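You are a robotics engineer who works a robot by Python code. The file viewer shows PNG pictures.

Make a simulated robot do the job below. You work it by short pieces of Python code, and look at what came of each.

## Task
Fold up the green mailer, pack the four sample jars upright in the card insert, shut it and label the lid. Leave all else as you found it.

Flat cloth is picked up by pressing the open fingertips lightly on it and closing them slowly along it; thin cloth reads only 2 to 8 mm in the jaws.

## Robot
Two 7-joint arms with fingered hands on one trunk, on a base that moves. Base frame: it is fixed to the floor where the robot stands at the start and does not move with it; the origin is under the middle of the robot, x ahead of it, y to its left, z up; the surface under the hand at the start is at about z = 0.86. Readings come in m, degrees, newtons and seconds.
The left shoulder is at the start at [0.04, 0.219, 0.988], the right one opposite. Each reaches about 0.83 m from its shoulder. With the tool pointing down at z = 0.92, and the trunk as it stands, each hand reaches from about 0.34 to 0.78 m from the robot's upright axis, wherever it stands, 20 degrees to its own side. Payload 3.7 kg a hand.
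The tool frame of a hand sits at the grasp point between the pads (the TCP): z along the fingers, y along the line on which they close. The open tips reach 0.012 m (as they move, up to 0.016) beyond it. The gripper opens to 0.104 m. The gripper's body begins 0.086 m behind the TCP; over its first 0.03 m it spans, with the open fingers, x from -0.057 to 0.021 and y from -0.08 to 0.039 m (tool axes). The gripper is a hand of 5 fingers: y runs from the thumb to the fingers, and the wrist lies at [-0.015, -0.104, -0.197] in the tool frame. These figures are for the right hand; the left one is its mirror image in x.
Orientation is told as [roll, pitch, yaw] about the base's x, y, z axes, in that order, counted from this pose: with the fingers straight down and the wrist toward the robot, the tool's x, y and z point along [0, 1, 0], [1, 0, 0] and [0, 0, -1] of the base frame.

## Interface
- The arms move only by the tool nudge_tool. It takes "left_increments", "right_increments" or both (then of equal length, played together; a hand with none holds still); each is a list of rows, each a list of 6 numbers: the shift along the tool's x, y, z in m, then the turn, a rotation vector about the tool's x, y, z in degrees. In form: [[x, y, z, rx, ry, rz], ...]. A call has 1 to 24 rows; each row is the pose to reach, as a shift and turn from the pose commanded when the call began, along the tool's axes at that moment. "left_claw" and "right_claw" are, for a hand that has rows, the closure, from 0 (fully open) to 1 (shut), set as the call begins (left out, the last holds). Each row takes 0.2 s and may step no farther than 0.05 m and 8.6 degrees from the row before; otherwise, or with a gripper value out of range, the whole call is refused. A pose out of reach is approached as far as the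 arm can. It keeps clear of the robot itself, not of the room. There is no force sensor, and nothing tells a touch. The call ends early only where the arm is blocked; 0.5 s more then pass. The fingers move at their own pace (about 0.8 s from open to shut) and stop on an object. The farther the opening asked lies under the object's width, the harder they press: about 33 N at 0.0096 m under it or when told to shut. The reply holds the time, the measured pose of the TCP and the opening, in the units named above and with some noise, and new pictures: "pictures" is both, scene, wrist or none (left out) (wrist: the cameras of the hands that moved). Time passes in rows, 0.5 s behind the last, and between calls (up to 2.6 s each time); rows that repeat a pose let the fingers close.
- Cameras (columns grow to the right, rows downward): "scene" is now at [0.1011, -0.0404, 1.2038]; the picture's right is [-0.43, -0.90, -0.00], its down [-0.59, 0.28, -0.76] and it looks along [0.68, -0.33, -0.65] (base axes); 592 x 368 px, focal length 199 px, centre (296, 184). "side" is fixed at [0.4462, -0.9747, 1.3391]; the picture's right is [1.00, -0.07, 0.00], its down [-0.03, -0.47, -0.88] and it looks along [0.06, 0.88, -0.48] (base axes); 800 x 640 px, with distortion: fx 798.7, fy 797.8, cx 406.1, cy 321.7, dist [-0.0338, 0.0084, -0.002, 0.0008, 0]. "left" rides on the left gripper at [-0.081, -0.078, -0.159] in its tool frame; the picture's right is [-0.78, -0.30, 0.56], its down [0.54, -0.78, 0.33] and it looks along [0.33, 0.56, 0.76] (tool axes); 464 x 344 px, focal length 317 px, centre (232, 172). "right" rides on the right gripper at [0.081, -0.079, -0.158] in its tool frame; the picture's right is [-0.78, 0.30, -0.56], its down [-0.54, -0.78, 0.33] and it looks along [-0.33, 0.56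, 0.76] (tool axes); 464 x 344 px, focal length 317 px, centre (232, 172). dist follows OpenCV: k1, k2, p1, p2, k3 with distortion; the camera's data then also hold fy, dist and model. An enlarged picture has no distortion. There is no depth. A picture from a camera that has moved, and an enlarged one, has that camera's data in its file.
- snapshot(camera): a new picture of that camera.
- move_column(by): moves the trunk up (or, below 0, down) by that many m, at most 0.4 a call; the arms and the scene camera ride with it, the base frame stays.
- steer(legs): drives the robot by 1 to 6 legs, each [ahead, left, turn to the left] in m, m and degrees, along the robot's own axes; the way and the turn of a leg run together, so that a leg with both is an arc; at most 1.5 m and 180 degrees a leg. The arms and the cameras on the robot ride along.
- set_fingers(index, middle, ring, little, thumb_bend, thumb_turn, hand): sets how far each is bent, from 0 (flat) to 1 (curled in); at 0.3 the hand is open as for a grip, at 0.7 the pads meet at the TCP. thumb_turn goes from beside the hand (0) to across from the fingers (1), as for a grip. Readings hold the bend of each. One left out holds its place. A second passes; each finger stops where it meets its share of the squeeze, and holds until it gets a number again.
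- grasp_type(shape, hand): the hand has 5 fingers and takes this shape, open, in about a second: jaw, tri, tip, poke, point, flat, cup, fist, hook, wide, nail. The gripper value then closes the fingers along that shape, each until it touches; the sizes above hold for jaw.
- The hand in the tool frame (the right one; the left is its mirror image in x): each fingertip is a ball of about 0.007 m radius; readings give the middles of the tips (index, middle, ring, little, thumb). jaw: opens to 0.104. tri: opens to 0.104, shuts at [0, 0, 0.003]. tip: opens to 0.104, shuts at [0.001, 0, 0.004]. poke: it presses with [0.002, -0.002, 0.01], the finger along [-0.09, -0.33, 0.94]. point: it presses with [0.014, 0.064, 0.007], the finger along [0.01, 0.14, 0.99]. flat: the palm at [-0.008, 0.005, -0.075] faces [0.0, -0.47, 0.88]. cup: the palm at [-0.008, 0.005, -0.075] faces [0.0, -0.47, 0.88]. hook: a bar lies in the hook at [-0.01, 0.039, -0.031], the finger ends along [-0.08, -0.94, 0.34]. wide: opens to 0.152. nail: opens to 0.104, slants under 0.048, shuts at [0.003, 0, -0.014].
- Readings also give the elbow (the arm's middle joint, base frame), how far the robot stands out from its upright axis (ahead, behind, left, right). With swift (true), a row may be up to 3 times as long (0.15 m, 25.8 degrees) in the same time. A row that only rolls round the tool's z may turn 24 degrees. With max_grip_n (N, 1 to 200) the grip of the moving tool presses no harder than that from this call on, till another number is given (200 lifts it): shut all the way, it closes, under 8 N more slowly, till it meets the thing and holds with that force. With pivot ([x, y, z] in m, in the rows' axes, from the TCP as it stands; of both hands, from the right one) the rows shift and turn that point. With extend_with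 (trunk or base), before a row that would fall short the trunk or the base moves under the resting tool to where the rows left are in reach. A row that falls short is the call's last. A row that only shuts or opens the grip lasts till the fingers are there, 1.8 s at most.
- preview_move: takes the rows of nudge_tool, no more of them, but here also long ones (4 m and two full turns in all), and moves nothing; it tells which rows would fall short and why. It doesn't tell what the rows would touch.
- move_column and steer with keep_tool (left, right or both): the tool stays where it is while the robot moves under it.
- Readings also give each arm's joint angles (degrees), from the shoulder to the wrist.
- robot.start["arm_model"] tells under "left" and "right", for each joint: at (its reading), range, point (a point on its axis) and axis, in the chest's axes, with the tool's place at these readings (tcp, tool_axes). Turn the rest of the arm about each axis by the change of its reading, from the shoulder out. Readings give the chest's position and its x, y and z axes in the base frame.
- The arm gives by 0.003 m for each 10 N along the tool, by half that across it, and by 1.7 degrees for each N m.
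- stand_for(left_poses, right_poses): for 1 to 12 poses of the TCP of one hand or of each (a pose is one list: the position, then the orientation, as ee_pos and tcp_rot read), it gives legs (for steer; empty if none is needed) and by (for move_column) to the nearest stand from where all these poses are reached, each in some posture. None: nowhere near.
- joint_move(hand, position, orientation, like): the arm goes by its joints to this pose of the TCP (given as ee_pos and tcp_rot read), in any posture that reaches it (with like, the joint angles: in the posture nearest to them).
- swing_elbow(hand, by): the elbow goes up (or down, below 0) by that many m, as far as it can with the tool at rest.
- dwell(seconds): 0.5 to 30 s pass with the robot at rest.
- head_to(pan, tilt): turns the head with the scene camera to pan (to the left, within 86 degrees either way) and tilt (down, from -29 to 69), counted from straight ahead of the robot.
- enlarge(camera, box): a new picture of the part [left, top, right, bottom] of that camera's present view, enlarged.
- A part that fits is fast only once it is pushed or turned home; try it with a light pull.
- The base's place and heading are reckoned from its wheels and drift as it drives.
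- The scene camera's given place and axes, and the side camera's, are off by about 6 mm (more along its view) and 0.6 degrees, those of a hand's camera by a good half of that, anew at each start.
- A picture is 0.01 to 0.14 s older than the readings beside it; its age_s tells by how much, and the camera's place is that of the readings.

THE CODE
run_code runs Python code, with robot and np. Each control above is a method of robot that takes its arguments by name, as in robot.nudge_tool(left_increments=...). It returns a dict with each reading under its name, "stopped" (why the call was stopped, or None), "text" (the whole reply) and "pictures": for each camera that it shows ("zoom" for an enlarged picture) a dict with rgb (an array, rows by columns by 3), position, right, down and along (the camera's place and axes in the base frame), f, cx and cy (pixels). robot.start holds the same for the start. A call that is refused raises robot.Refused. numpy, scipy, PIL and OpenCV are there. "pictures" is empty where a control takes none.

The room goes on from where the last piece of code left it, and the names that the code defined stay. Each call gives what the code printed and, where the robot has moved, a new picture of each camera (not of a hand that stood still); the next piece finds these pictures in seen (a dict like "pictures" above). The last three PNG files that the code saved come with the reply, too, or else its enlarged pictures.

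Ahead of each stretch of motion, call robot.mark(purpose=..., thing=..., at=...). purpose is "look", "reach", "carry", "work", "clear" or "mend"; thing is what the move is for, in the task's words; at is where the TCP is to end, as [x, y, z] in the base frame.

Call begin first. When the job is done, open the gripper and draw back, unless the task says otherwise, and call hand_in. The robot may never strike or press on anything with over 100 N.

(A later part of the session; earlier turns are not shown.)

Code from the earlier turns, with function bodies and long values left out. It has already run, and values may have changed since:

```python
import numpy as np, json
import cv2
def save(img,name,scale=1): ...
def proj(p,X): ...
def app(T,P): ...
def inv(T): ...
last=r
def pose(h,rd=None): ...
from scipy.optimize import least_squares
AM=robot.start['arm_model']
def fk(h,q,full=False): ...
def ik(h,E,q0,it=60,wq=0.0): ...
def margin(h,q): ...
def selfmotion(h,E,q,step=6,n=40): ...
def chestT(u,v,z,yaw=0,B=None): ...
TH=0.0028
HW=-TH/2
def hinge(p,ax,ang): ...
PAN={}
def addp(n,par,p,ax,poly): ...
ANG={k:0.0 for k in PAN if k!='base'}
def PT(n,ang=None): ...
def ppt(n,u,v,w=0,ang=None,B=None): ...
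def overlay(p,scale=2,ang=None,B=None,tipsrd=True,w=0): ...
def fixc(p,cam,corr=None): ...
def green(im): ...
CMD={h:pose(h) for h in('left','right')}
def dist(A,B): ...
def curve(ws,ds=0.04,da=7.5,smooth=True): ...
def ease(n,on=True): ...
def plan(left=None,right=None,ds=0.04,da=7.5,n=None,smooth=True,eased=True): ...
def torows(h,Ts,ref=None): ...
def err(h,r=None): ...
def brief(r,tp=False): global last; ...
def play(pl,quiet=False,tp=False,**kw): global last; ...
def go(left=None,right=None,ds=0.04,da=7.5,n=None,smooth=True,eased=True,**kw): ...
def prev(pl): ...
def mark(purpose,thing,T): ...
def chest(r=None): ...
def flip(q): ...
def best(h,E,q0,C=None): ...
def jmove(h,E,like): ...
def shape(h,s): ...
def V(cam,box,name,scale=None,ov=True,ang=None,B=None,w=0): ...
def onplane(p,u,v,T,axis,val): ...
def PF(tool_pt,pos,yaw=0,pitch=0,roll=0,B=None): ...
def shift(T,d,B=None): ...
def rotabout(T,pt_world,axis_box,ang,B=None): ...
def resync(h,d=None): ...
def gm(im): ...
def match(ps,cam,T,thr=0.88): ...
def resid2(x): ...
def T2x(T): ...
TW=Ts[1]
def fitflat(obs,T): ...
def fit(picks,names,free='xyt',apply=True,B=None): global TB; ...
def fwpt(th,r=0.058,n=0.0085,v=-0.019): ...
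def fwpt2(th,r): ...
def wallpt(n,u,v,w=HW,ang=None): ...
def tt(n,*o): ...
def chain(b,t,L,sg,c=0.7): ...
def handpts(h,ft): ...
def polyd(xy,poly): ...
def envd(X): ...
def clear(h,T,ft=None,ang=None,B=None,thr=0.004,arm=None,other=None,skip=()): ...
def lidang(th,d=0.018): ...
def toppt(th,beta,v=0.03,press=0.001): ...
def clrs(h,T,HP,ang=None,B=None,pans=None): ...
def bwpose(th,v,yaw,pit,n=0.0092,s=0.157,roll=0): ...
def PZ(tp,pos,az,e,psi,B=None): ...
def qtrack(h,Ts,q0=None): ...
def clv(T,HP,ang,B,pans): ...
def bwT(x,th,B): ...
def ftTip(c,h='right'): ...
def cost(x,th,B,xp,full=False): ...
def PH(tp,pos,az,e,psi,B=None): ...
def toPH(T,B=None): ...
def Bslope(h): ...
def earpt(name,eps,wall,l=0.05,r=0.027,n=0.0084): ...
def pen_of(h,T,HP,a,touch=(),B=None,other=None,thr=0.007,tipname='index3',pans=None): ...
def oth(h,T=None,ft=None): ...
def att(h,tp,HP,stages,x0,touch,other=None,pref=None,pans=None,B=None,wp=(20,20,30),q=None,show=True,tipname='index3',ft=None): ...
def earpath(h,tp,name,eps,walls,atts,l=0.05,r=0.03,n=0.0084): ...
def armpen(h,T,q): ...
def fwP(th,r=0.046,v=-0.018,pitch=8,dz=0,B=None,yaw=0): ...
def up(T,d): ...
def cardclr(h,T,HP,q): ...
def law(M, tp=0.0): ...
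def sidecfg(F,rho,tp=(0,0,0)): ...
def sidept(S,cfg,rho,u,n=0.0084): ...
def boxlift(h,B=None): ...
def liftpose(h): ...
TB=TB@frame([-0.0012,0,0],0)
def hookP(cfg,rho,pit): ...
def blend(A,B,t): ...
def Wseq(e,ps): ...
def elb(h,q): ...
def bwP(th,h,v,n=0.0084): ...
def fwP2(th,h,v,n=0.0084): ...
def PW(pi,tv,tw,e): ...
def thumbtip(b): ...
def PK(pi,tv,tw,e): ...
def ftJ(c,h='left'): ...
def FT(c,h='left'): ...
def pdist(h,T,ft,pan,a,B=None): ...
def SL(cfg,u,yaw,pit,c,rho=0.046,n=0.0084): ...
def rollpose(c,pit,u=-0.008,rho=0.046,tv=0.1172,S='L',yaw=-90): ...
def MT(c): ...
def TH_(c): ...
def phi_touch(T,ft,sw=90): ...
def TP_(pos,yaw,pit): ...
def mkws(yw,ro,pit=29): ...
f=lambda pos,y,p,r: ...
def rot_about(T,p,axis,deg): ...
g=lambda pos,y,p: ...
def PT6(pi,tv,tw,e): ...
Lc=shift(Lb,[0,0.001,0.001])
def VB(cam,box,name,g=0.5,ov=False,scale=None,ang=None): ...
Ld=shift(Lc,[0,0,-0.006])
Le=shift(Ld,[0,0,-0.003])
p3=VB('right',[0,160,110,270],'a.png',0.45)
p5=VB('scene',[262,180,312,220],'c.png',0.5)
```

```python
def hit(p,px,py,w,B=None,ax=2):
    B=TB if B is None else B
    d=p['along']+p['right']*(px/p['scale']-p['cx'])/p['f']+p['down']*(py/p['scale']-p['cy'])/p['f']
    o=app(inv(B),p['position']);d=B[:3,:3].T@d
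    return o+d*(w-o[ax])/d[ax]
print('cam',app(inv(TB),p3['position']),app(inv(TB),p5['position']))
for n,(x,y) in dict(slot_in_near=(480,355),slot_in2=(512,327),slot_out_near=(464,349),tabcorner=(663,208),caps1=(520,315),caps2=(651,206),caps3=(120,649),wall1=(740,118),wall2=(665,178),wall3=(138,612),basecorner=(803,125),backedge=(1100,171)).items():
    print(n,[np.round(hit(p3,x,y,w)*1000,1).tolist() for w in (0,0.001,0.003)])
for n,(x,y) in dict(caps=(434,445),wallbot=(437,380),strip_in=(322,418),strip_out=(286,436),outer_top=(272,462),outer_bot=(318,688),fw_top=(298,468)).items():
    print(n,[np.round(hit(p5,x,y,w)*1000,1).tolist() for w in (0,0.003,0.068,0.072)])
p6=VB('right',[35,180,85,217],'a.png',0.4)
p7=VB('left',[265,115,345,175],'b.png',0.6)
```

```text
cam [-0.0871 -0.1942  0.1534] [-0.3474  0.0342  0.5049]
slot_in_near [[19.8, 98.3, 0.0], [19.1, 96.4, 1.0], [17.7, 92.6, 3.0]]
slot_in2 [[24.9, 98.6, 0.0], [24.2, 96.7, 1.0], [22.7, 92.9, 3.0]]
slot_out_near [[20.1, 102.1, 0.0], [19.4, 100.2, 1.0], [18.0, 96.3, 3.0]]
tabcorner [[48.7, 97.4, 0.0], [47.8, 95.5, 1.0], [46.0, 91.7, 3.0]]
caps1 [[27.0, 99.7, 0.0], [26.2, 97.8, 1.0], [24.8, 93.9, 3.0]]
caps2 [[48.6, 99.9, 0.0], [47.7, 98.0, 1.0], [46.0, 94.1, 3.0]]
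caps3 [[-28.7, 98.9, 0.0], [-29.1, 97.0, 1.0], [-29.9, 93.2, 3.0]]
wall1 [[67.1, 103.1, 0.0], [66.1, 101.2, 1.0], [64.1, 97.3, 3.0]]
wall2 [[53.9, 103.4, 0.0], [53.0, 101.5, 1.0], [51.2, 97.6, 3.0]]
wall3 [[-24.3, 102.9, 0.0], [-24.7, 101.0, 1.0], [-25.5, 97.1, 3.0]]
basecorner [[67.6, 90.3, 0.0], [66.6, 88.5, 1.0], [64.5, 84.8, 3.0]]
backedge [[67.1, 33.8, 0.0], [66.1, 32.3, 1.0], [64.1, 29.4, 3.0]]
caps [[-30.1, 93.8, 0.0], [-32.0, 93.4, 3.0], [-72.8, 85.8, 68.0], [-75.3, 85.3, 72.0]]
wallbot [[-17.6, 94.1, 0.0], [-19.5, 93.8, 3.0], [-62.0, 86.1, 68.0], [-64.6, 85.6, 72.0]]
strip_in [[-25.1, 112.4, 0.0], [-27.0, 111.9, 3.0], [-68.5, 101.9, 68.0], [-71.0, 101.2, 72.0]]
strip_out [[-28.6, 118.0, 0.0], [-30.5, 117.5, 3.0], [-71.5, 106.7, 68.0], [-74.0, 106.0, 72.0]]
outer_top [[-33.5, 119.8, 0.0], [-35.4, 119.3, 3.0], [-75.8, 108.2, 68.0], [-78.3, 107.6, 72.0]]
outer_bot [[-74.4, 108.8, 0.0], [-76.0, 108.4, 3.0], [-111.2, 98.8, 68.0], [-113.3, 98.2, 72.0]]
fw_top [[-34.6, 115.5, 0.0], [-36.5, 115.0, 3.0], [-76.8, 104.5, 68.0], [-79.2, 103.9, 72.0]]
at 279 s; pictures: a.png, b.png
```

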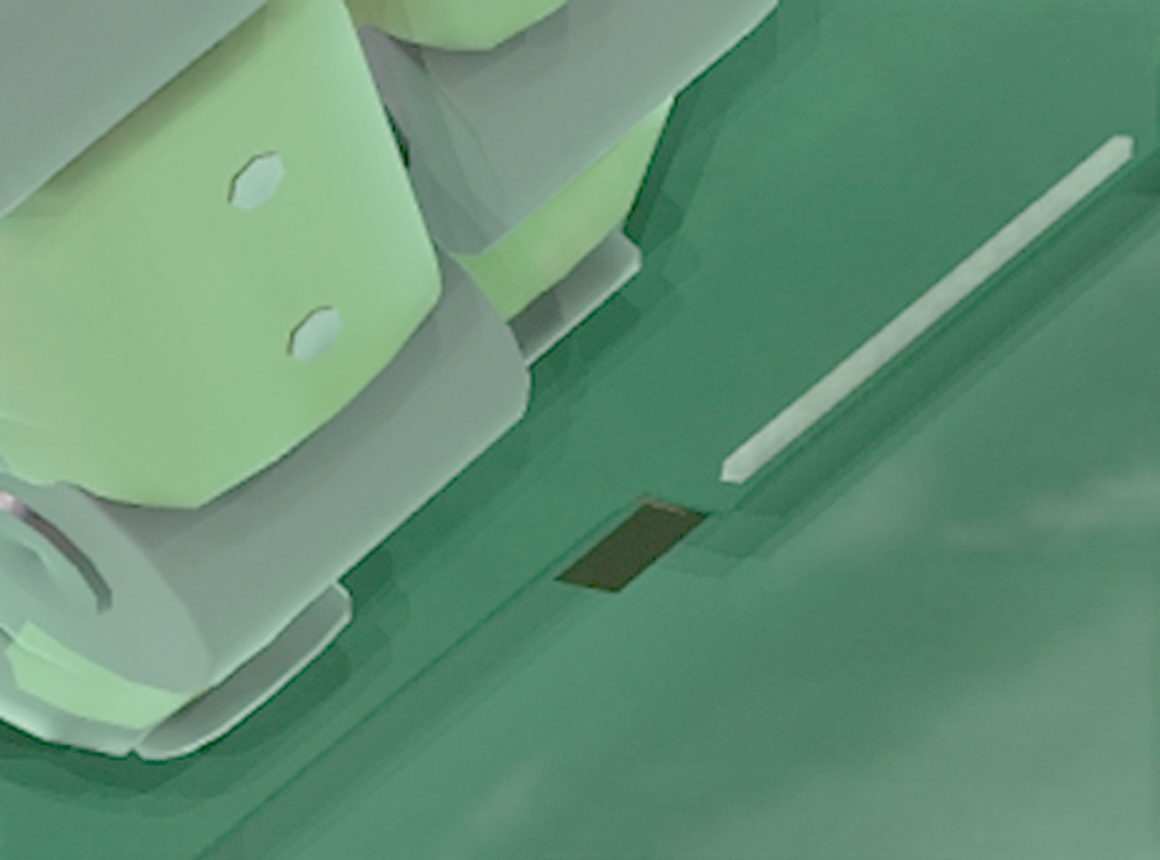

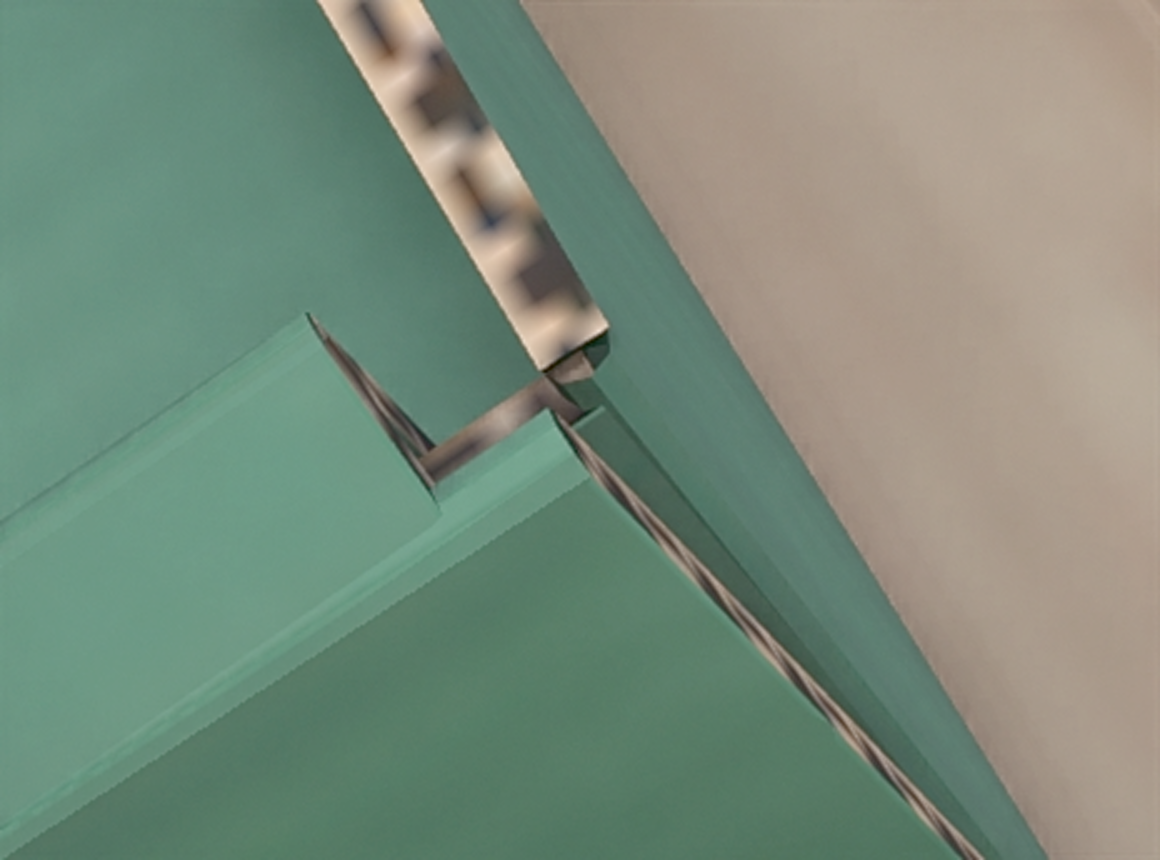

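```python
p8=VB('left',[265,115,365,215],'b.png',0.6)
print(p8['rgb'].shape)
p9=VB('right',[0,60,130,200],'a.png',0.5)
p10=VB('scene',[262,190,292,220],'c.png',0.6)
```

```text
(344, 464, 3)
at 279 s; pictures: b.png, a.png, c.png
```

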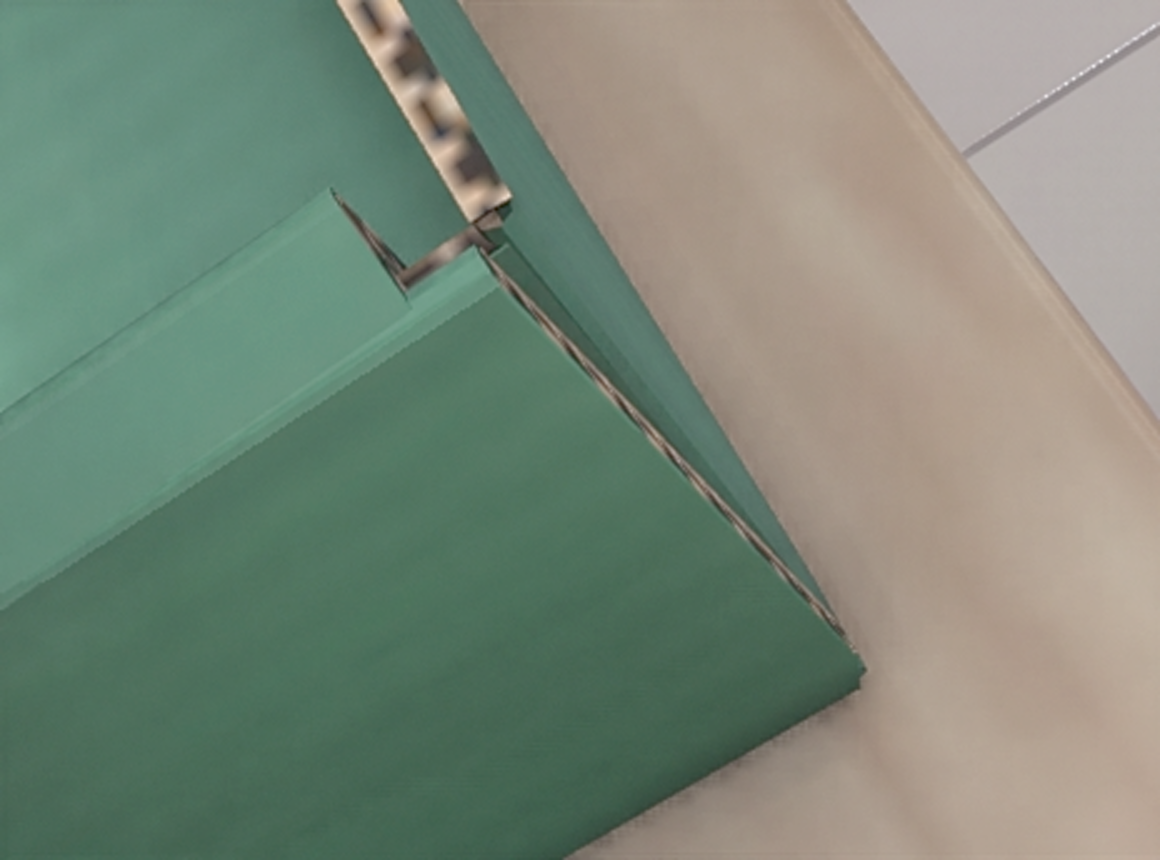

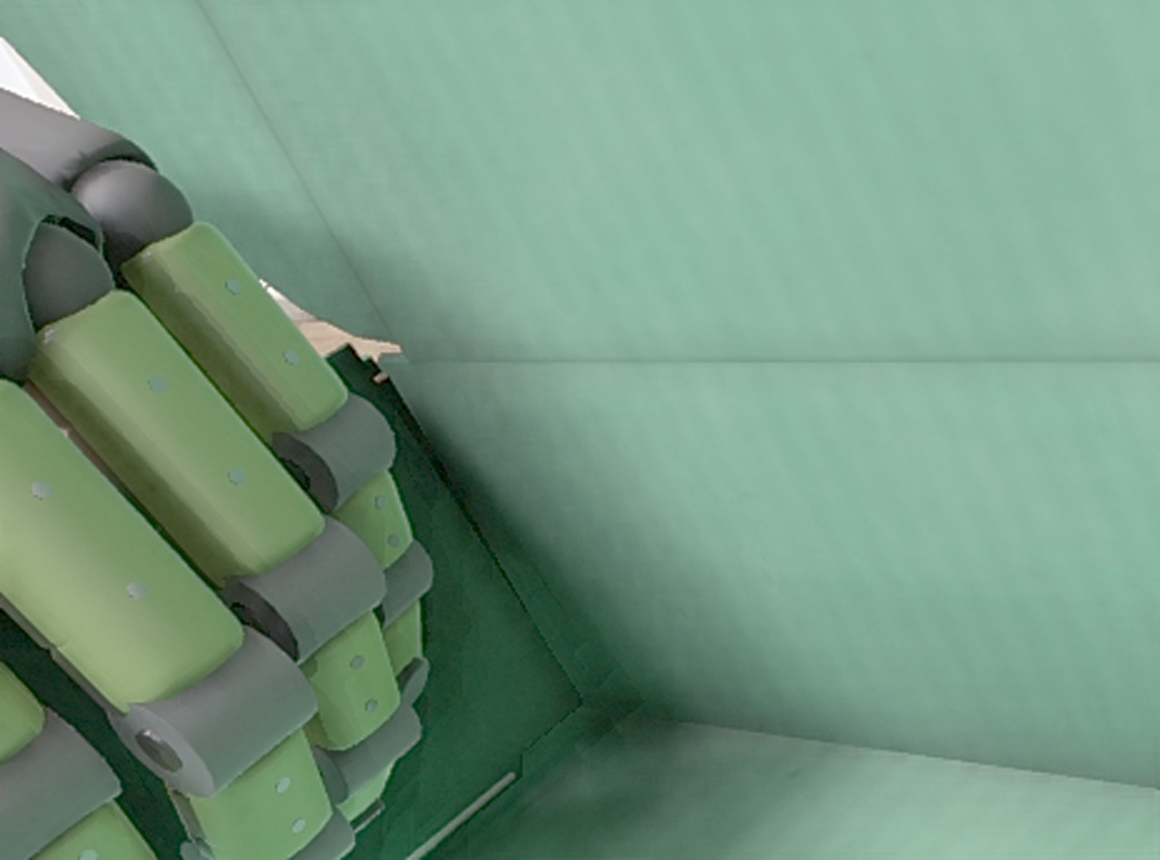

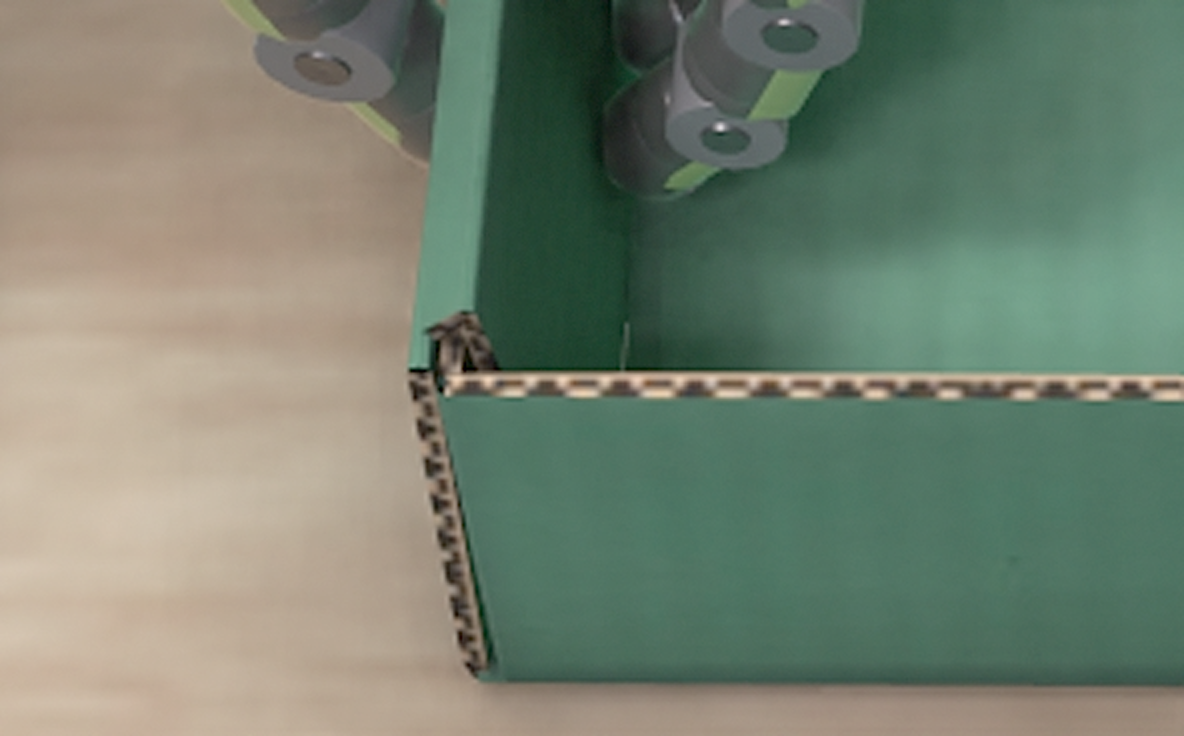

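```python
picks=[(p10,420,371,'swL',-0.0732,0.1768,HW),(p10,477,672,'swL',-0.0732,0.1081,HW),(p10,446,385,'fw',-0.1397,0.1051,HW),(p10,434,333,'stL',-0.0697,0.1768,HW),(p10,466,320,'stL',-0.0697,0.1833,HW),(p10,626,325,'iwL',-0.027,0.2515,-0.0028),
(p8,492,212,'fw',-0.1397,0.1051,HW),(p8,862,672,'swL',-0.0732,0.1081,-0.0028),(p8,490,270,'swL',-0.0732,0.1768,-0.0024),(p8,334,192,'stL',-0.0697,0.1833,-0.002),(p8,409,296,'stL',-0.0697,0.1768,-0.002)]
ANG.update(stL=55,iwL=118)
T_,a_=fit(picks,['swL','stL','iwL','fw'],apply=False)
# the right camera on its own, with the slot as the reference
for st in (45,55,65,75):
  for iw_ in (None,):
    f=lambda x:(proj(p3,ppt('iwL',0.0378,0.2515,-0.0028,{'swL':90,'stL':st,'iwL':x[0]},TB))[0]-proj(p3,app(TB,[0.0245,0.1001,0]))[0]-(np.array([586,260])-np.array([480,355]))/2.5)
    s=least_squares(f,[115]);print(st,s.x,s.fun,app(PT('iwL',{'swL':90,'stL':st,'iwL':s.x[0]}),[0.0378,0.2525,HW]))
```

```text
base {'x': np.float64(-0.0118), 'y': np.float64(-0.0067), 't': np.float64(-5.7875)} in TW [-0.0671 -0.058  -7.2523] {'swL': 90.3, 'stL': 51.7, 'iwL': 125.6, 'fw': 87.2} res mm [-0.3 -1.4  0.3  0.1 -0.7 -0.7 -1.1 -0.4  0.1 -0.7  0.  -0.1  0.1 -0.7  0.7 -0.2 -0.5 -0.2  0.6 -0.9  0.1 -0.5]
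45 [125.8537] [0.0983 2.452 ] [0.0378 0.0925 0.0035]
55 [117.3611] [-0.0139  4.8834] [0.0378 0.0936 0.0024]
65 [108.8568] [-0.3175  7.3925] [0.0378 0.0948 0.0012]
75 [100.2921] [-0.7866  9.9086] [ 0.0378  0.0961 -0.    ]
at 279 s; pictures: none, as the robot has not moved
```

```python
ANG.update(swL=90,stL=50,iwL=123,feR=85)
ftR=np.array(last['right_fingertips']);IX=ftR[0].copy();qR=np.array(last['right_joint angles'])
TL=pose('left',last)
print(qR, np.round(app(inv(TB),chest()[:3,3]),3))
```

```text
[  5.5  46.4 -21.2 108.5  89.7 -28.8  10.4] [-0.444  0.034  0.307]
at 279 s; pictures: none, as the robot has not moved
```

```python
tgt=np.array([-0.050,0.1025,0.0815])
def mind(h,T,ft,other=None,skip=(),ang=None,B=None,names=None):
    Pp,R_,N_=handpts(h,ft);X=app(T,Pp);out={}
    keep=~np.isin(N_,list(skip))
    for n,d in PAN.items():
        L=app(inv((TB if B is None else B)@PT(n,ang)),X);out[n]=(np.hypot(polyd(L[:,:2],d['poly']),np.maximum(0,abs(L[:,2]-HW)-TH/2))-R_)[keep].min()
    if other is not None:
        P2,R2,_=handpts(other[0],other[2]);out['HAND']=((np.linalg.norm(X[:,None]-app(other[1],P2)[None],axis=2)-R2).min(1)-R_).min()
    out['table']=(app(inv(TW),X)[:,2]+0.003-R_)[keep].min()
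    return out
res=[]
for az in (50,65,80,95):
  for e in (25,35,45,55,65):
    for psi in (20,40,60,80):
        T=PZ(IX,tgt,az,e,psi)
        d=mind('right',T,ftR,('left',TL,last['left_fingertips']),skip=['index3'])
        q,er=qtrack('right',[blend(CMD['right'],T,t) for t in np.linspace(0.1,1,10)])[-1]
        hd=d.pop('HAND');k=min(d,key=d.get)
        if hd>0.008 and d[k]>0.006 and er<1e-3: print(az,e,psi,'hand %.0f'%(hd*1000),k,'%.0f'%(d[k]*1000),np.round(q),'marg %.0f'%margin('right',q).min(),'rot %.0f'%dist(T,CMD['right'])[1],'wrist',np.round(app(inv(TB)@T,[-0.015,-0.104,-0.197]),2))
```

```text
50 25 60 hand 23 iwL 8 [-40. -21. -33. 119.  -9.  -4.  26.] marg 2 rot 34 wrist [-0.3   0.03  0.06]
50 25 80 hand 23 iwL 9 [-40. -23. -44. 122. -64. -25.  89.] marg 0 rot 41 wrist [-0.31  0.07  0.11]
50 35 40 hand 23 iwL 10 [-31.  -6. -32. 125.  -6. -15.  17.] marg 17 rot 33 wrist [-0.28 -0.02  0.06]
50 35 60 hand 23 iwL 10 [-42. -22. -36. 125. -29. -18.  37.] marg 1 rot 32 wrist [-0.3   0.03  0.09]
50 35 80 hand 23 iwL 11 [-36. -23. -49. 124. -61. -41.  79.] marg 0 rot 41 wrist [-0.3   0.08  0.14]
50 45 40 hand 23 iwL 12 [-27.  -4. -37. 132. -20. -34.  28.] marg 12 rot 32 wrist [-0.28 -0.02  0.1 ]
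50 45 60 hand 23 iwL 13 [-33. -17. -44. 130. -45. -41.  49.] marg 6 rot 33 wrist [-0.3   0.03  0.13]
50 45 80 hand 23 stL 13 [-28. -23. -54. 125. -61. -60.  73.] marg 0 rot 43 wrist [-0.3   0.09  0.17]
50 55 40 hand 23 iwL 14 [-16.   1. -45. 136. -27. -58.  37.] marg 8 rot 34 wrist [-0.28 -0.01  0.14]
50 55 60 hand 23 stL 14 [-17. -10. -54. 132. -47. -69.  55.] marg 12 rot 36 wrist [-0.29  0.04  0.17]
50 55 80 hand 23 stL 15 [-12. -20. -59. 124. -58. -86.  72.] marg 3 rot 47 wrist [-0.28  0.1   0.2 ]
50 65 20 hand 23 fw 7 [  5.  18. -47. 141.  -2. -72.  31.] marg 3 rot 46 wrist [-0.24 -0.06  0.17]
50 65 40 hand 23 stL 16 [  1.   5. -54. 138. -26. -84.  44.] marg 6 rot 39 wrist [-0.27 -0.    0.18]
50 65 60 hand 23 stL 16 [  1.  -8. -61. 131. -42. -96.  57.] marg 13 rot 42 wrist [-0.28  0.06  0.2 ]
50 65 80 hand 23 stL 16 [   4.  -19.  -62.  121.  -51. -107.   72.] marg 4 rot 53 wrist [-0.27  0.12  0.23]
65 25 60 hand 23 iwL 10 [-28.  -2. -32. 125.  12. -16.  24.] marg 19 rot 21 wrist [-0.27 -0.03  0.06]
65 25 80 hand 23 iwL 11 [-36. -16. -36. 130. -12. -30.  46.] marg 7 rot 27 wrist [-0.29  0.    0.11]
65 35 60 hand 23 iwL 12 [-27.  -3. -34. 131.  -4. -32.  33.] marg 13 rot 18 wrist [-0.28 -0.03  0.09]
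65 35 80 hand 23 iwL 13 [-30. -14. -42. 134. -27. -47.  55.] marg 9 rot 26 wrist [-0.29  0.01  0.14]
65 45 60 hand 23 iwL 14 [-20.  -0. -40. 136. -16. -50.  41.] marg 8 rot 21 wrist [-0.27 -0.03  0.13]
65 45 80 hand 23 iwL 14 [-18. -10. -49. 135. -35. -67.  61.] marg 9 rot 29 wrist [-0.28  0.02  0.17]
65 55 40 hand 23 fw 6 [ -6.  16. -39. 138.   1. -57.  32.] marg 6 rot 32 wrist [-0.24 -0.07  0.14]
65 55 60 hand 23 iwL 15 [ -8.   3. -48. 139. -21. -71.  48.] marg 5 rot 27 wrist [-0.27 -0.02  0.17]
65 55 80 hand 23 stL 16 [ -4.  -8. -56. 134. -36. -89.  64.] marg 10 rot 35 wrist [-0.28  0.04  0.2 ]
65 65 40 hand 22 fw 10 [  8.  17. -47. 141.   1. -77.  39.] marg 3 rot 38 wrist [-0.23 -0.06  0.18]
65 65 60 hand 22 stL 16 [  7.   4. -55. 139. -20. -93.  52.] marg 5 rot 35 wrist [-0.26  0.    0.2 ]
65 65 80 hand 23 stL 17 [  10.   -9.  -61.  131.  -33. -108.   66.] marg 7 rot 42 wrist [-0.27  0.06  0.23]
80 25 80 hand 23 iwL 13 [-21.   3. -32. 134.  11. -41.  47.] marg 10 rot 14 wrist [-0.26 -0.06  0.11]
80 35 80 hand 23 iwL 14 [-16.   3. -37. 138.   0. -56.  53.] marg 6 rot 12 wrist [-0.26 -0.05  0.14]
80 45 60 hand 21 fw 7 [ -8.  16. -35. 137.  13. -51.  38.] marg 7 rot 16 wrist [-0.23 -0.08  0.13]
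80 45 80 hand 22 iwL 15 [ -7.   4. -43. 140.  -7. -72.  58.] marg 4 rot 17 wrist [-0.25 -0.04  0.17]
80 55 60 hand 21 fw 11 [  2.  17. -41. 140.   7. -68.  44.] marg 4 rot 24 wrist [-0.23 -0.07  0.17]
80 55 80 hand 21 iwL 16 [  4.   4. -50. 140. -11. -89.  61.] marg 4 rot 25 wrist [-0.25 -0.02  0.2 ]
80 65 60 hand 20 fw 16 [ 14.  17. -48. 141.   6. -85.  49.] marg 3 rot 33 wrist [-0.23 -0.05  0.2 ]
80 65 80 hand 21 stL 17 [  16.    3.  -56.  138.  -11. -104.   63.] marg 6 rot 34 wrist [-0.25  0.01  0.23]
95 45 80 hand 18 fw 11 [  5.  20. -38. 139.  21. -67.  56.] marg 5 rot 14 wrist [-0.21 -0.08  0.17]
95 55 80 hand 18 iwL 17 [ 13.  18. -44. 141.  16. -81.  58.] marg 3 rot 23 wrist [-0.21 -0.07  0.2 ]
95 65 20 hand 13 fw 13 [ 30.  37. -42. 116.  80. -55. -24.] marg 28 rot 67 wrist [-0.07 -0.14  0.17]
95 65 80 hand 18 stL 18 [ 22.  15. -50. 140.  13. -95.  60.] marg 4 rot 32 wrist [-0.22 -0.04  0.23]
at 279 s; pictures: none, as the robot has not moved
```

```python
for az in (90,100,110):
  for e in (55,62,70):
    for psi in (20,35,50):
        T=PZ(IX,tgt,az,e,psi)
        d=mind('right',T,ftR,('left',TL,last['left_fingertips']),skip=['index3'])
        q,er=qtrack('right',[blend(CMD['right'],T,t) for t in np.linspace(0.1,1,10)])[-1]
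        hd=d.pop('HAND');k=min(d,key=d.get)
        if hd>0.006 and d[k]>0.004 and er<1e-3: print(az,e,psi,'hand %.0f'%(hd*1000),k,'%.0f'%(d[k]*1000),np.round(q),'marg %.0f'%margin('right',q).min(),'rot %.0f'%dist(T,CMD['right'])[1],'wrist',np.round(app(inv(TB)@T,[-0.015,-0.104,-0.197]),2),'thumb',np.round(app(inv(TB)@T,ftR[4]),3))
print(AM['right']['range'])
```

```text
90 55 20 hand 15 fw 4 [ 20.  36. -38. 116.  83. -45. -30.] marg 28 rot 59 wrist [-0.09 -0.15  0.13] thumb [-0.16  -0.014  0.027]
90 62 20 hand 15 fw 5 [ 26.  38. -41. 119.  75. -50. -19.] marg 25 rot 62 wrist [-0.09 -0.15  0.16] thumb [-0.16  -0.02   0.042]
90 70 20 hand 14 fw 10 [ 33.  38. -44. 121.  69. -57. -10.] marg 23 rot 66 wrist [-0.09 -0.13  0.19] thumb [-0.16  -0.024  0.059]
90 70 35 hand 16 fw 6 [ 28.  37. -45. 130.  50. -61.  16.] marg 14 rot 55 wrist [-0.14 -0.12  0.2 ] thumb [-0.189  0.007  0.07 ]
90 70 50 hand 17 fw 6 [ 25.  30. -46. 137.  33. -74.  35.] marg 7 rot 45 wrist [-0.18 -0.09  0.21] thumb [-0.209  0.044  0.084]
100 62 20 hand 12 fw 8 [ 30.  34. -40. 110.  89. -58. -35.] marg 34 rot 69 wrist [-0.05 -0.15  0.16] thumb [-0.137 -0.037  0.042]
100 70 20 hand 11 iwL 18 [ 36.  35. -44. 113.  83. -62. -26.] marg 31 rot 73 wrist [-0.05 -0.14  0.19] thumb [-0.137 -0.041  0.059]
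100 70 35 hand 14 fw 8 [ 33.  38. -45. 123.  67. -59.  -0.] marg 21 rot 61 wrist [-0.1  -0.13  0.2 ] thumb [-0.171 -0.016  0.07 ]
100 70 50 hand 16 fw 8 [ 30.  35. -45. 132.  49. -66.  24.] marg 12 rot 50 wrist [-0.14 -0.11  0.21] thumb [-0.196  0.017  0.084]
110 55 35 hand 11 fw 5 [ 26.  34. -38. 108.  94. -57. -32.] marg 36 rot 61 wrist [-0.05 -0.15  0.14] thumb [-0.15  -0.029  0.046]
110 62 35 hand 11 fw 14 [ 31.  35. -41. 111.  87. -59. -24.] marg 33 rot 64 wrist [-0.05 -0.15  0.17] thumb [-0.149 -0.033  0.057]
110 70 20 hand 8 fw 8 [ 40.  31. -43. 103.  92. -70. -39.] marg 41 rot 81 wrist [-0.01 -0.13  0.19] thumb [-0.11  -0.054  0.059]
110 70 35 hand 11 iwL 18 [ 37.  36. -44. 114.  80. -63. -17.] marg 30 rot 68 wrist [-0.06 -0.13  0.2 ] thumb [-0.148 -0.035  0.07 ]
110 70 50 hand 13 fw 10 [ 34.  37. -46. 125.  64. -63.   9.] marg 19 rot 57 wrist [-0.1  -0.12  0.21] thumb [-0.179 -0.007  0.084]
[[-66.0, 170.0], [-23.0, 147.0], [-147.0, 147.0], [2.0, 144.0], [-164.0, 164.0], [-115.0, 115.0], [-172.0, 172.0]]
at 279 s; pictures: none, as the robot has not moved
```

```python
ANG.update(feR=100,beR=88)
Rp=PZ(IX,tgt+[0,0,0.010],103,72,30)
R_a=shift(CMD['right'],[0.001,-0.03,0.006])
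R_b=shift(CMD['right'],[-0.035,-0.045,0.02])
R_c=blend(shift(CMD['right'],[-0.06,-0.03,0.06]),Rp,0.15)
R_d=shift(blend(R_c,Rp,0.6),[0,0,0.03])
R_e=shift(Rp,[0,-0.003,0.02])
pl=plan(right=[R_a,R_b,R_c,R_d,R_e,Rp])
qs=qtrack('right',pl['right'])
for T,(q,e_) in zip(pl['right'],qs):
    print(np.round(app(inv(TB)@T,IX),3),np.round(q),round(e_,4),clear('right',T,ftR,arm=q,other=('left',TL,None),thr=0.005))
prev(pl)
```

```text
[ 0.088 -0.106  0.052] [  4.  48. -18. 107.  96. -30.   4.] 0.0001 fw:thumb3+2; bw:index3+5; feR:thumb3+4; swR:little1+3,little2+4
[ 0.071 -0.128  0.062] [ -2.  51. -13. 110. 101. -30.   1.] 0.0001 
[ 0.04  -0.122  0.082] [ -8.  56.  -9. 117. 102. -29.   2.] 0.0 
[ 0.021 -0.085  0.109] [ -3.  59. -14. 124.  94. -28.   9.] 0.0002 
[ 0.014 -0.059  0.12 ] [  4.  58. -18. 125.  91. -32.  10.] 0.0 
[ 0.007 -0.034  0.127] [ 10.  57. -22. 125.  88. -37.   9.] 0.0 
[ 0.    -0.012  0.133] [ 16.  54. -25. 125.  87. -42.   7.] 0.0 
[-0.007  0.01   0.136] [ 22.  52. -29. 124.  85. -47.   4.] 0.0 
[-0.016  0.031  0.136] [ 27.  49. -32. 124.  84. -52.   2.] 0.0 
[-0.025  0.052  0.134] [ 32.  46. -36. 123.  82. -56.  -1.] 0.0 
[-0.035  0.074  0.128] [ 36.  42. -39. 122.  80. -60.  -3.] 0.0 HAND:index3+9
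[-0.045  0.092  0.119] [ 40.  39. -43. 120.  78. -63.  -6.] 0.0 HAND:index3+9
[-0.05   0.101  0.107] [ 41.  37. -45. 119.  77. -64.  -9.] 0.0 
[-0.05   0.103  0.092] [ 39.  37. -46. 118.  76. -62. -11.] 0.0 HAND:index2+12
14 rows; every row is in reach
right fingertips at the last pose, as now bent (base frame): [[0.269, -0.238, 0.954], [0.23, -0.329, 0.972], [0.242, -0.341, 0.973], [0.25, -0.349, 0.978], [0.127, -0.328, 0.942]]
at 279 s; pictures: scene, side
```

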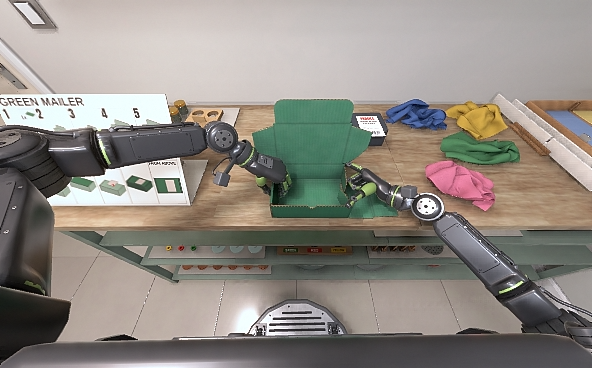

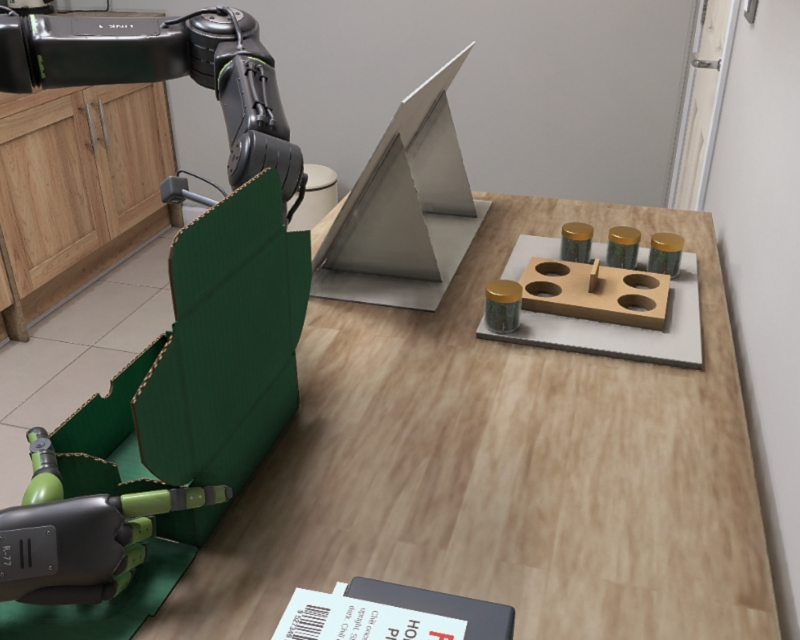

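```python
R_d=shift(blend(R_c,Rp,0.6),[-0.018,0,0.025])
R_e=shift(Rp,[-0.006,-0.005,0.018])
Rp=shift(Rp,[-0.001,0,0])
pl=plan(right=[R_a,R_b,R_c,R_d,R_e,Rp])
for T in pl['right']:
    c=clear('right',T,ftR,other=('left',TL,None),thr=0.005)
    if c: print(np.round(app(inv(TB)@T,IX),3),c)
mark('reach','mailer left wall top',Rp)
play(pl,tp=True,max_grip_n=30)
p1=V('scene',[250,160,360,235],'a.png',ov=True)
p3=V('left',[200,60,400,260],'c.png',ov=True)
```

```text
[ 0.088 -0.108  0.052] fw:thumb3+3; feR:thumb3+4; swR:little1+4,little2+5; stR:little1+5
t=282.3 stop=None chest z 1.170
 left [-0.0069  0.1049  0.0199] rpy [  0.2   0.  -89.8] err(mm,deg) [ 0.1 -0.9  2.1] [ 0.  -0.2  0.2] gap 0.0151 jaw q [  88.   39. -104.   99.  111.  -45.  -43.] elb [-0.15  0.45  0.29]
    bend [0.66, 0.65, 0.66, 0.67, 0.65, 1.0] tips(tool) [[-0.0066, 0.0138, 0.003], [0.0102, 0.0139, 0.0027], [0.0279, 0.0135, -0.0013], [0.0428, 0.0134, -0.0122], [-0.0008, -0.0109, 0.0021]]
    tips(box) [[-0.0135, 0.0911, 0.0169], [0.0033, 0.0911, 0.0172], [0.021, 0.0915, 0.0213], [0.0358, 0.0917, 0.0322], [-0.0078, 0.1158, 0.0178]]
 right [-0.0659  0.0307  0.0568] rpy [  9.1 -15.6  71.5] err(mm,deg) [ 0.7  1.1 -0.8] [ 0.  -0.1 -0.3] gap 0.1477 fingers q [ 38.  36. -45. 119.  75. -63. -10.] elb [-0.22 -0.36  0.11]
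    bend [0.17, 1.0, 1.0, 1.0, 0.01, 0.55] tips(tool) [[0.0083, 0.0769, -0.0066], [-0.0094, -0.0073, -0.0579], [-0.0251, -0.009, -0.0622], [-0.0356, -0.0075, -0.0687], [0.0624, -0.0764, -0.025]]
    tips(box) [[-0.0498, 0.1012, 0.085], [-0.0554, 0.004, 0.1085], [-0.0407, -0.0031, 0.1097], [-0.0298, -0.0066, 0.1147], [-0.1469, -0.0295, 0.0695]]
at 282 s; pictures: scene, right, left, side, a.png, c.png
```

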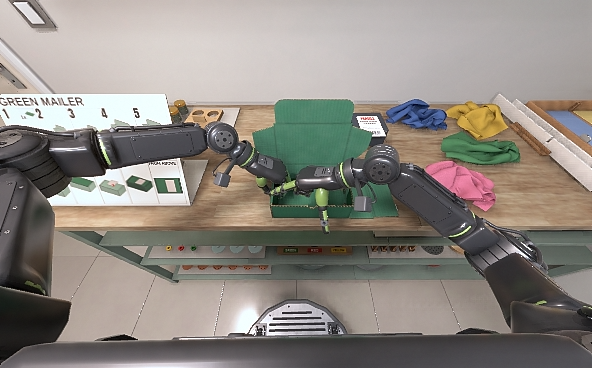

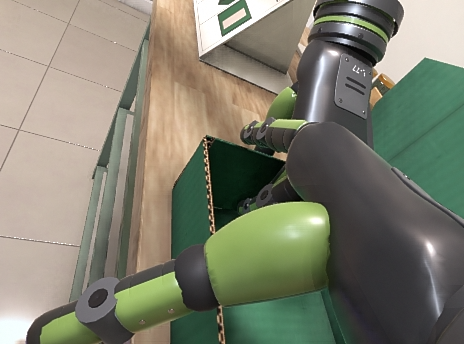

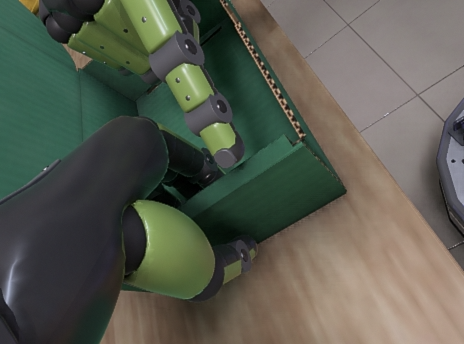

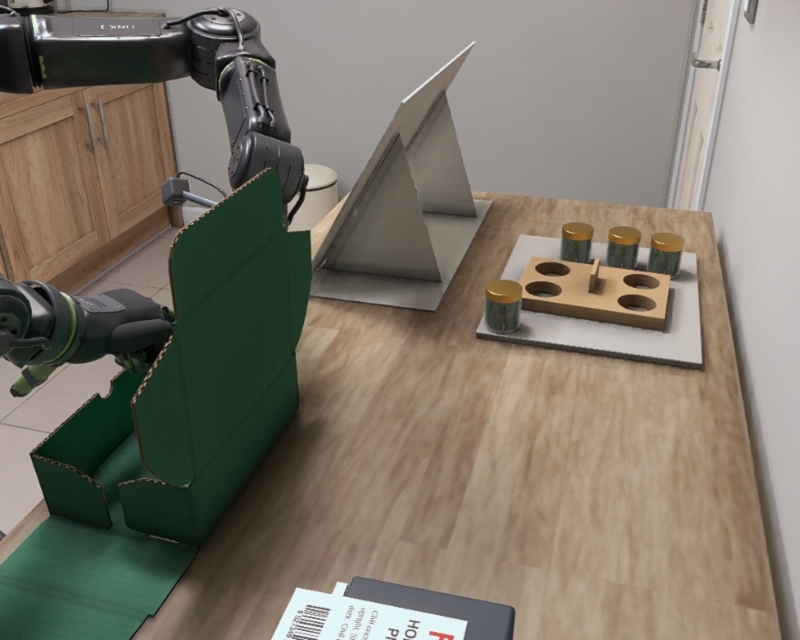

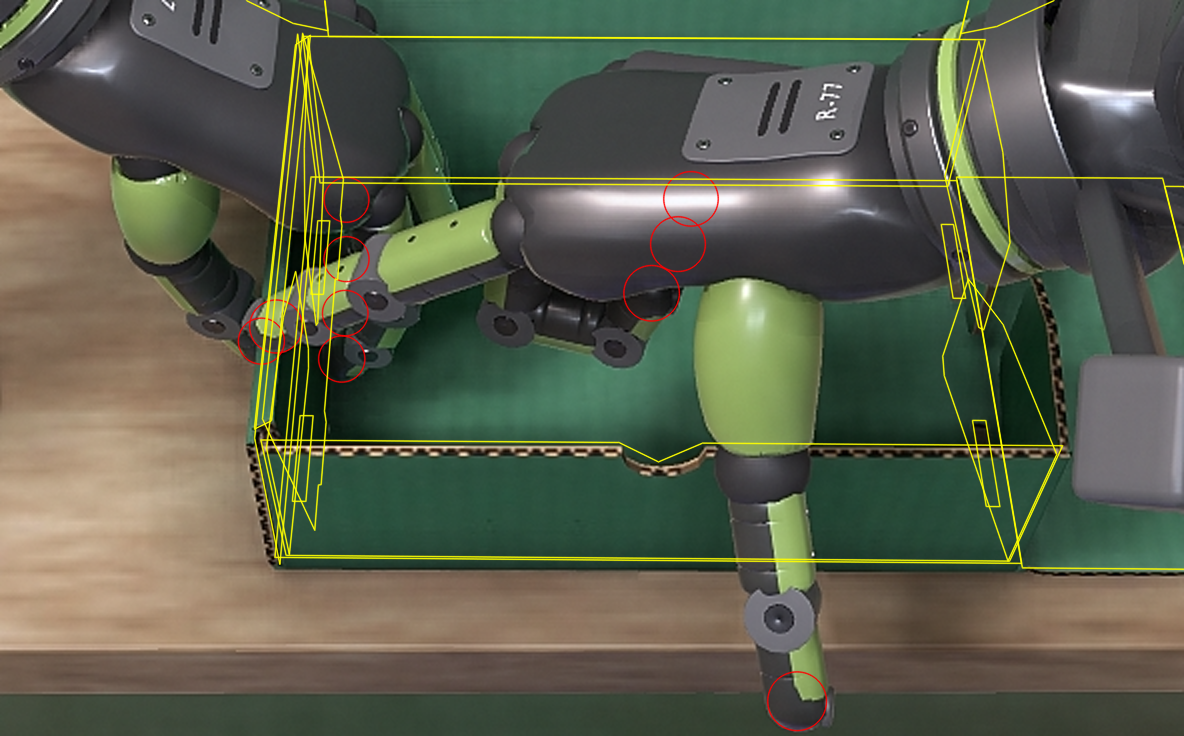

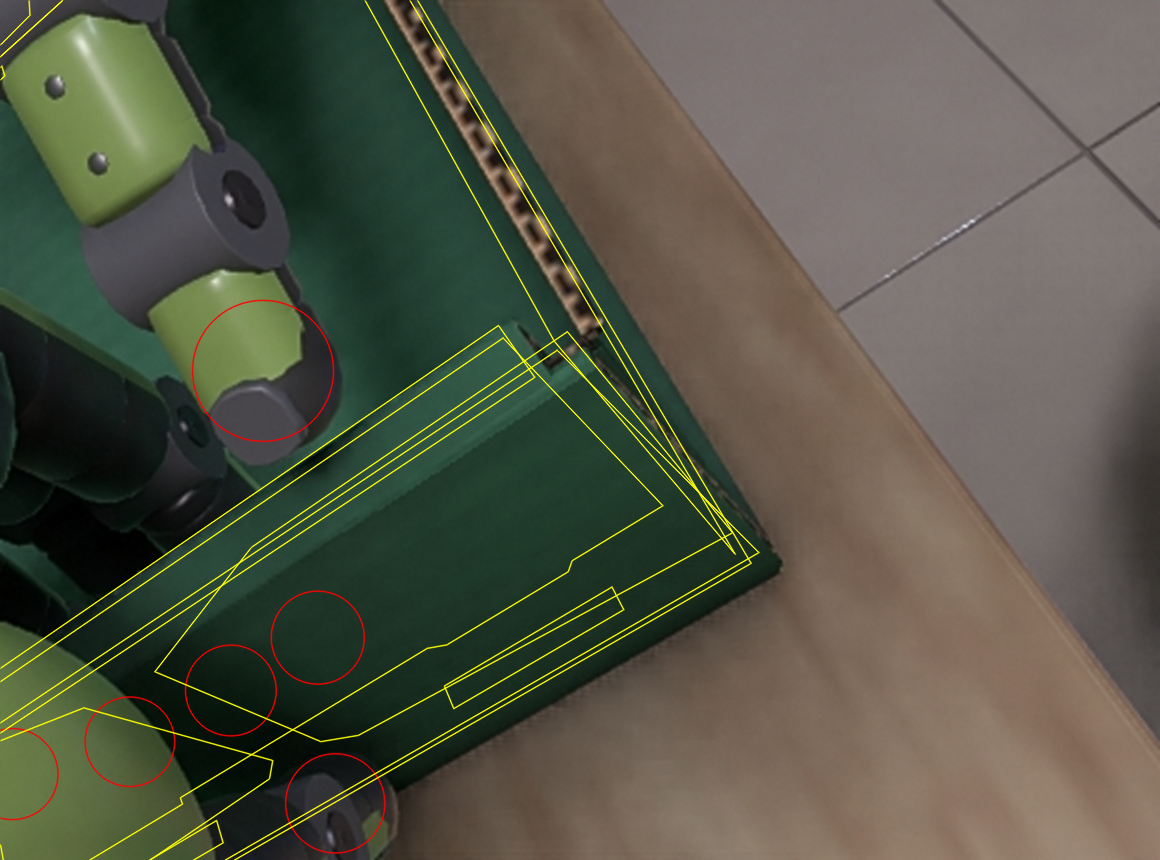

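```python
Rq=shift(Rp,[0,0.0025,-0.014]);Lf=shift(Le,[0,0.0005,-0.004])
mark('work','mailer left inner wall tabs',Rq)
go(left=[shift(Le,[0,0,-0.0005]),Lf],right=[shift(Rp,[0,0.0025,-0.005]),Rq],n=6,tp=True)
p1=VB('scene',[262,180,312,220],'a.png',0.5)
p3=VB('left',[200,100,360,220],'b.png',0.6)
p4=VB('right',[180,120,320,240],'c.png',0.45)
```

```text
t=284.0 stop=None chest z 1.170
 left [-0.007   0.106   0.0184] rpy [  0.2  -0.1 -89.8] err(mm,deg) [-0.  -0.3  4.6] [-0.1 -0.2  0.2] gap 0.0147 jaw q [  88.   39. -104.   99.  111.  -45.  -44.] elb [-0.16  0.44  0.29]
    bend [0.66, 0.66, 0.66, 0.67, 0.65, 1.0] tips(tool) [[-0.0058, 0.0125, 0.0036], [0.0102, 0.0139, 0.0027], [0.0281, 0.0131, -0.0001], [0.0428, 0.0134, -0.0122], [-0.0008, -0.0109, 0.0021]]
    tips(box) [[-0.0128, 0.0935, 0.0148], [0.0032, 0.0921, 0.0158], [0.0211, 0.093, 0.0186], [0.0358, 0.0927, 0.0308], [-0.0078, 0.1169, 0.0163]]
 right [-0.0661  0.0321  0.0467] rpy [  9.1 -16.3  71.8] err(mm,deg) [0.5 0.1 3.1] [ 0.7 -0.4 -0. ] gap 0.1497 fingers q [ 37.  37. -45. 118.  75. -61. -12.] elb [-0.23 -0.36  0.1 ]
    bend [0.15, 1.0, 1.0, 1.0, 0.01, 0.55] tips(tool) [[0.0078, 0.0793, -0.008], [-0.0094, -0.0073, -0.0579], [-0.0251, -0.009, -0.0622], [-0.0356, -0.0075, -0.0687], [0.0624, -0.0764, -0.025]]
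    tips(box) [[-0.0492, 0.104, 0.0777], [-0.0556, 0.0049, 0.0981], [-0.0409, -0.0022, 0.0993], [-0.0301, -0.0057, 0.1043], [-0.1468, -0.0287, 0.0584]]
at 284 s; pictures: scene, right, side, a.png, b.png, c.png
```

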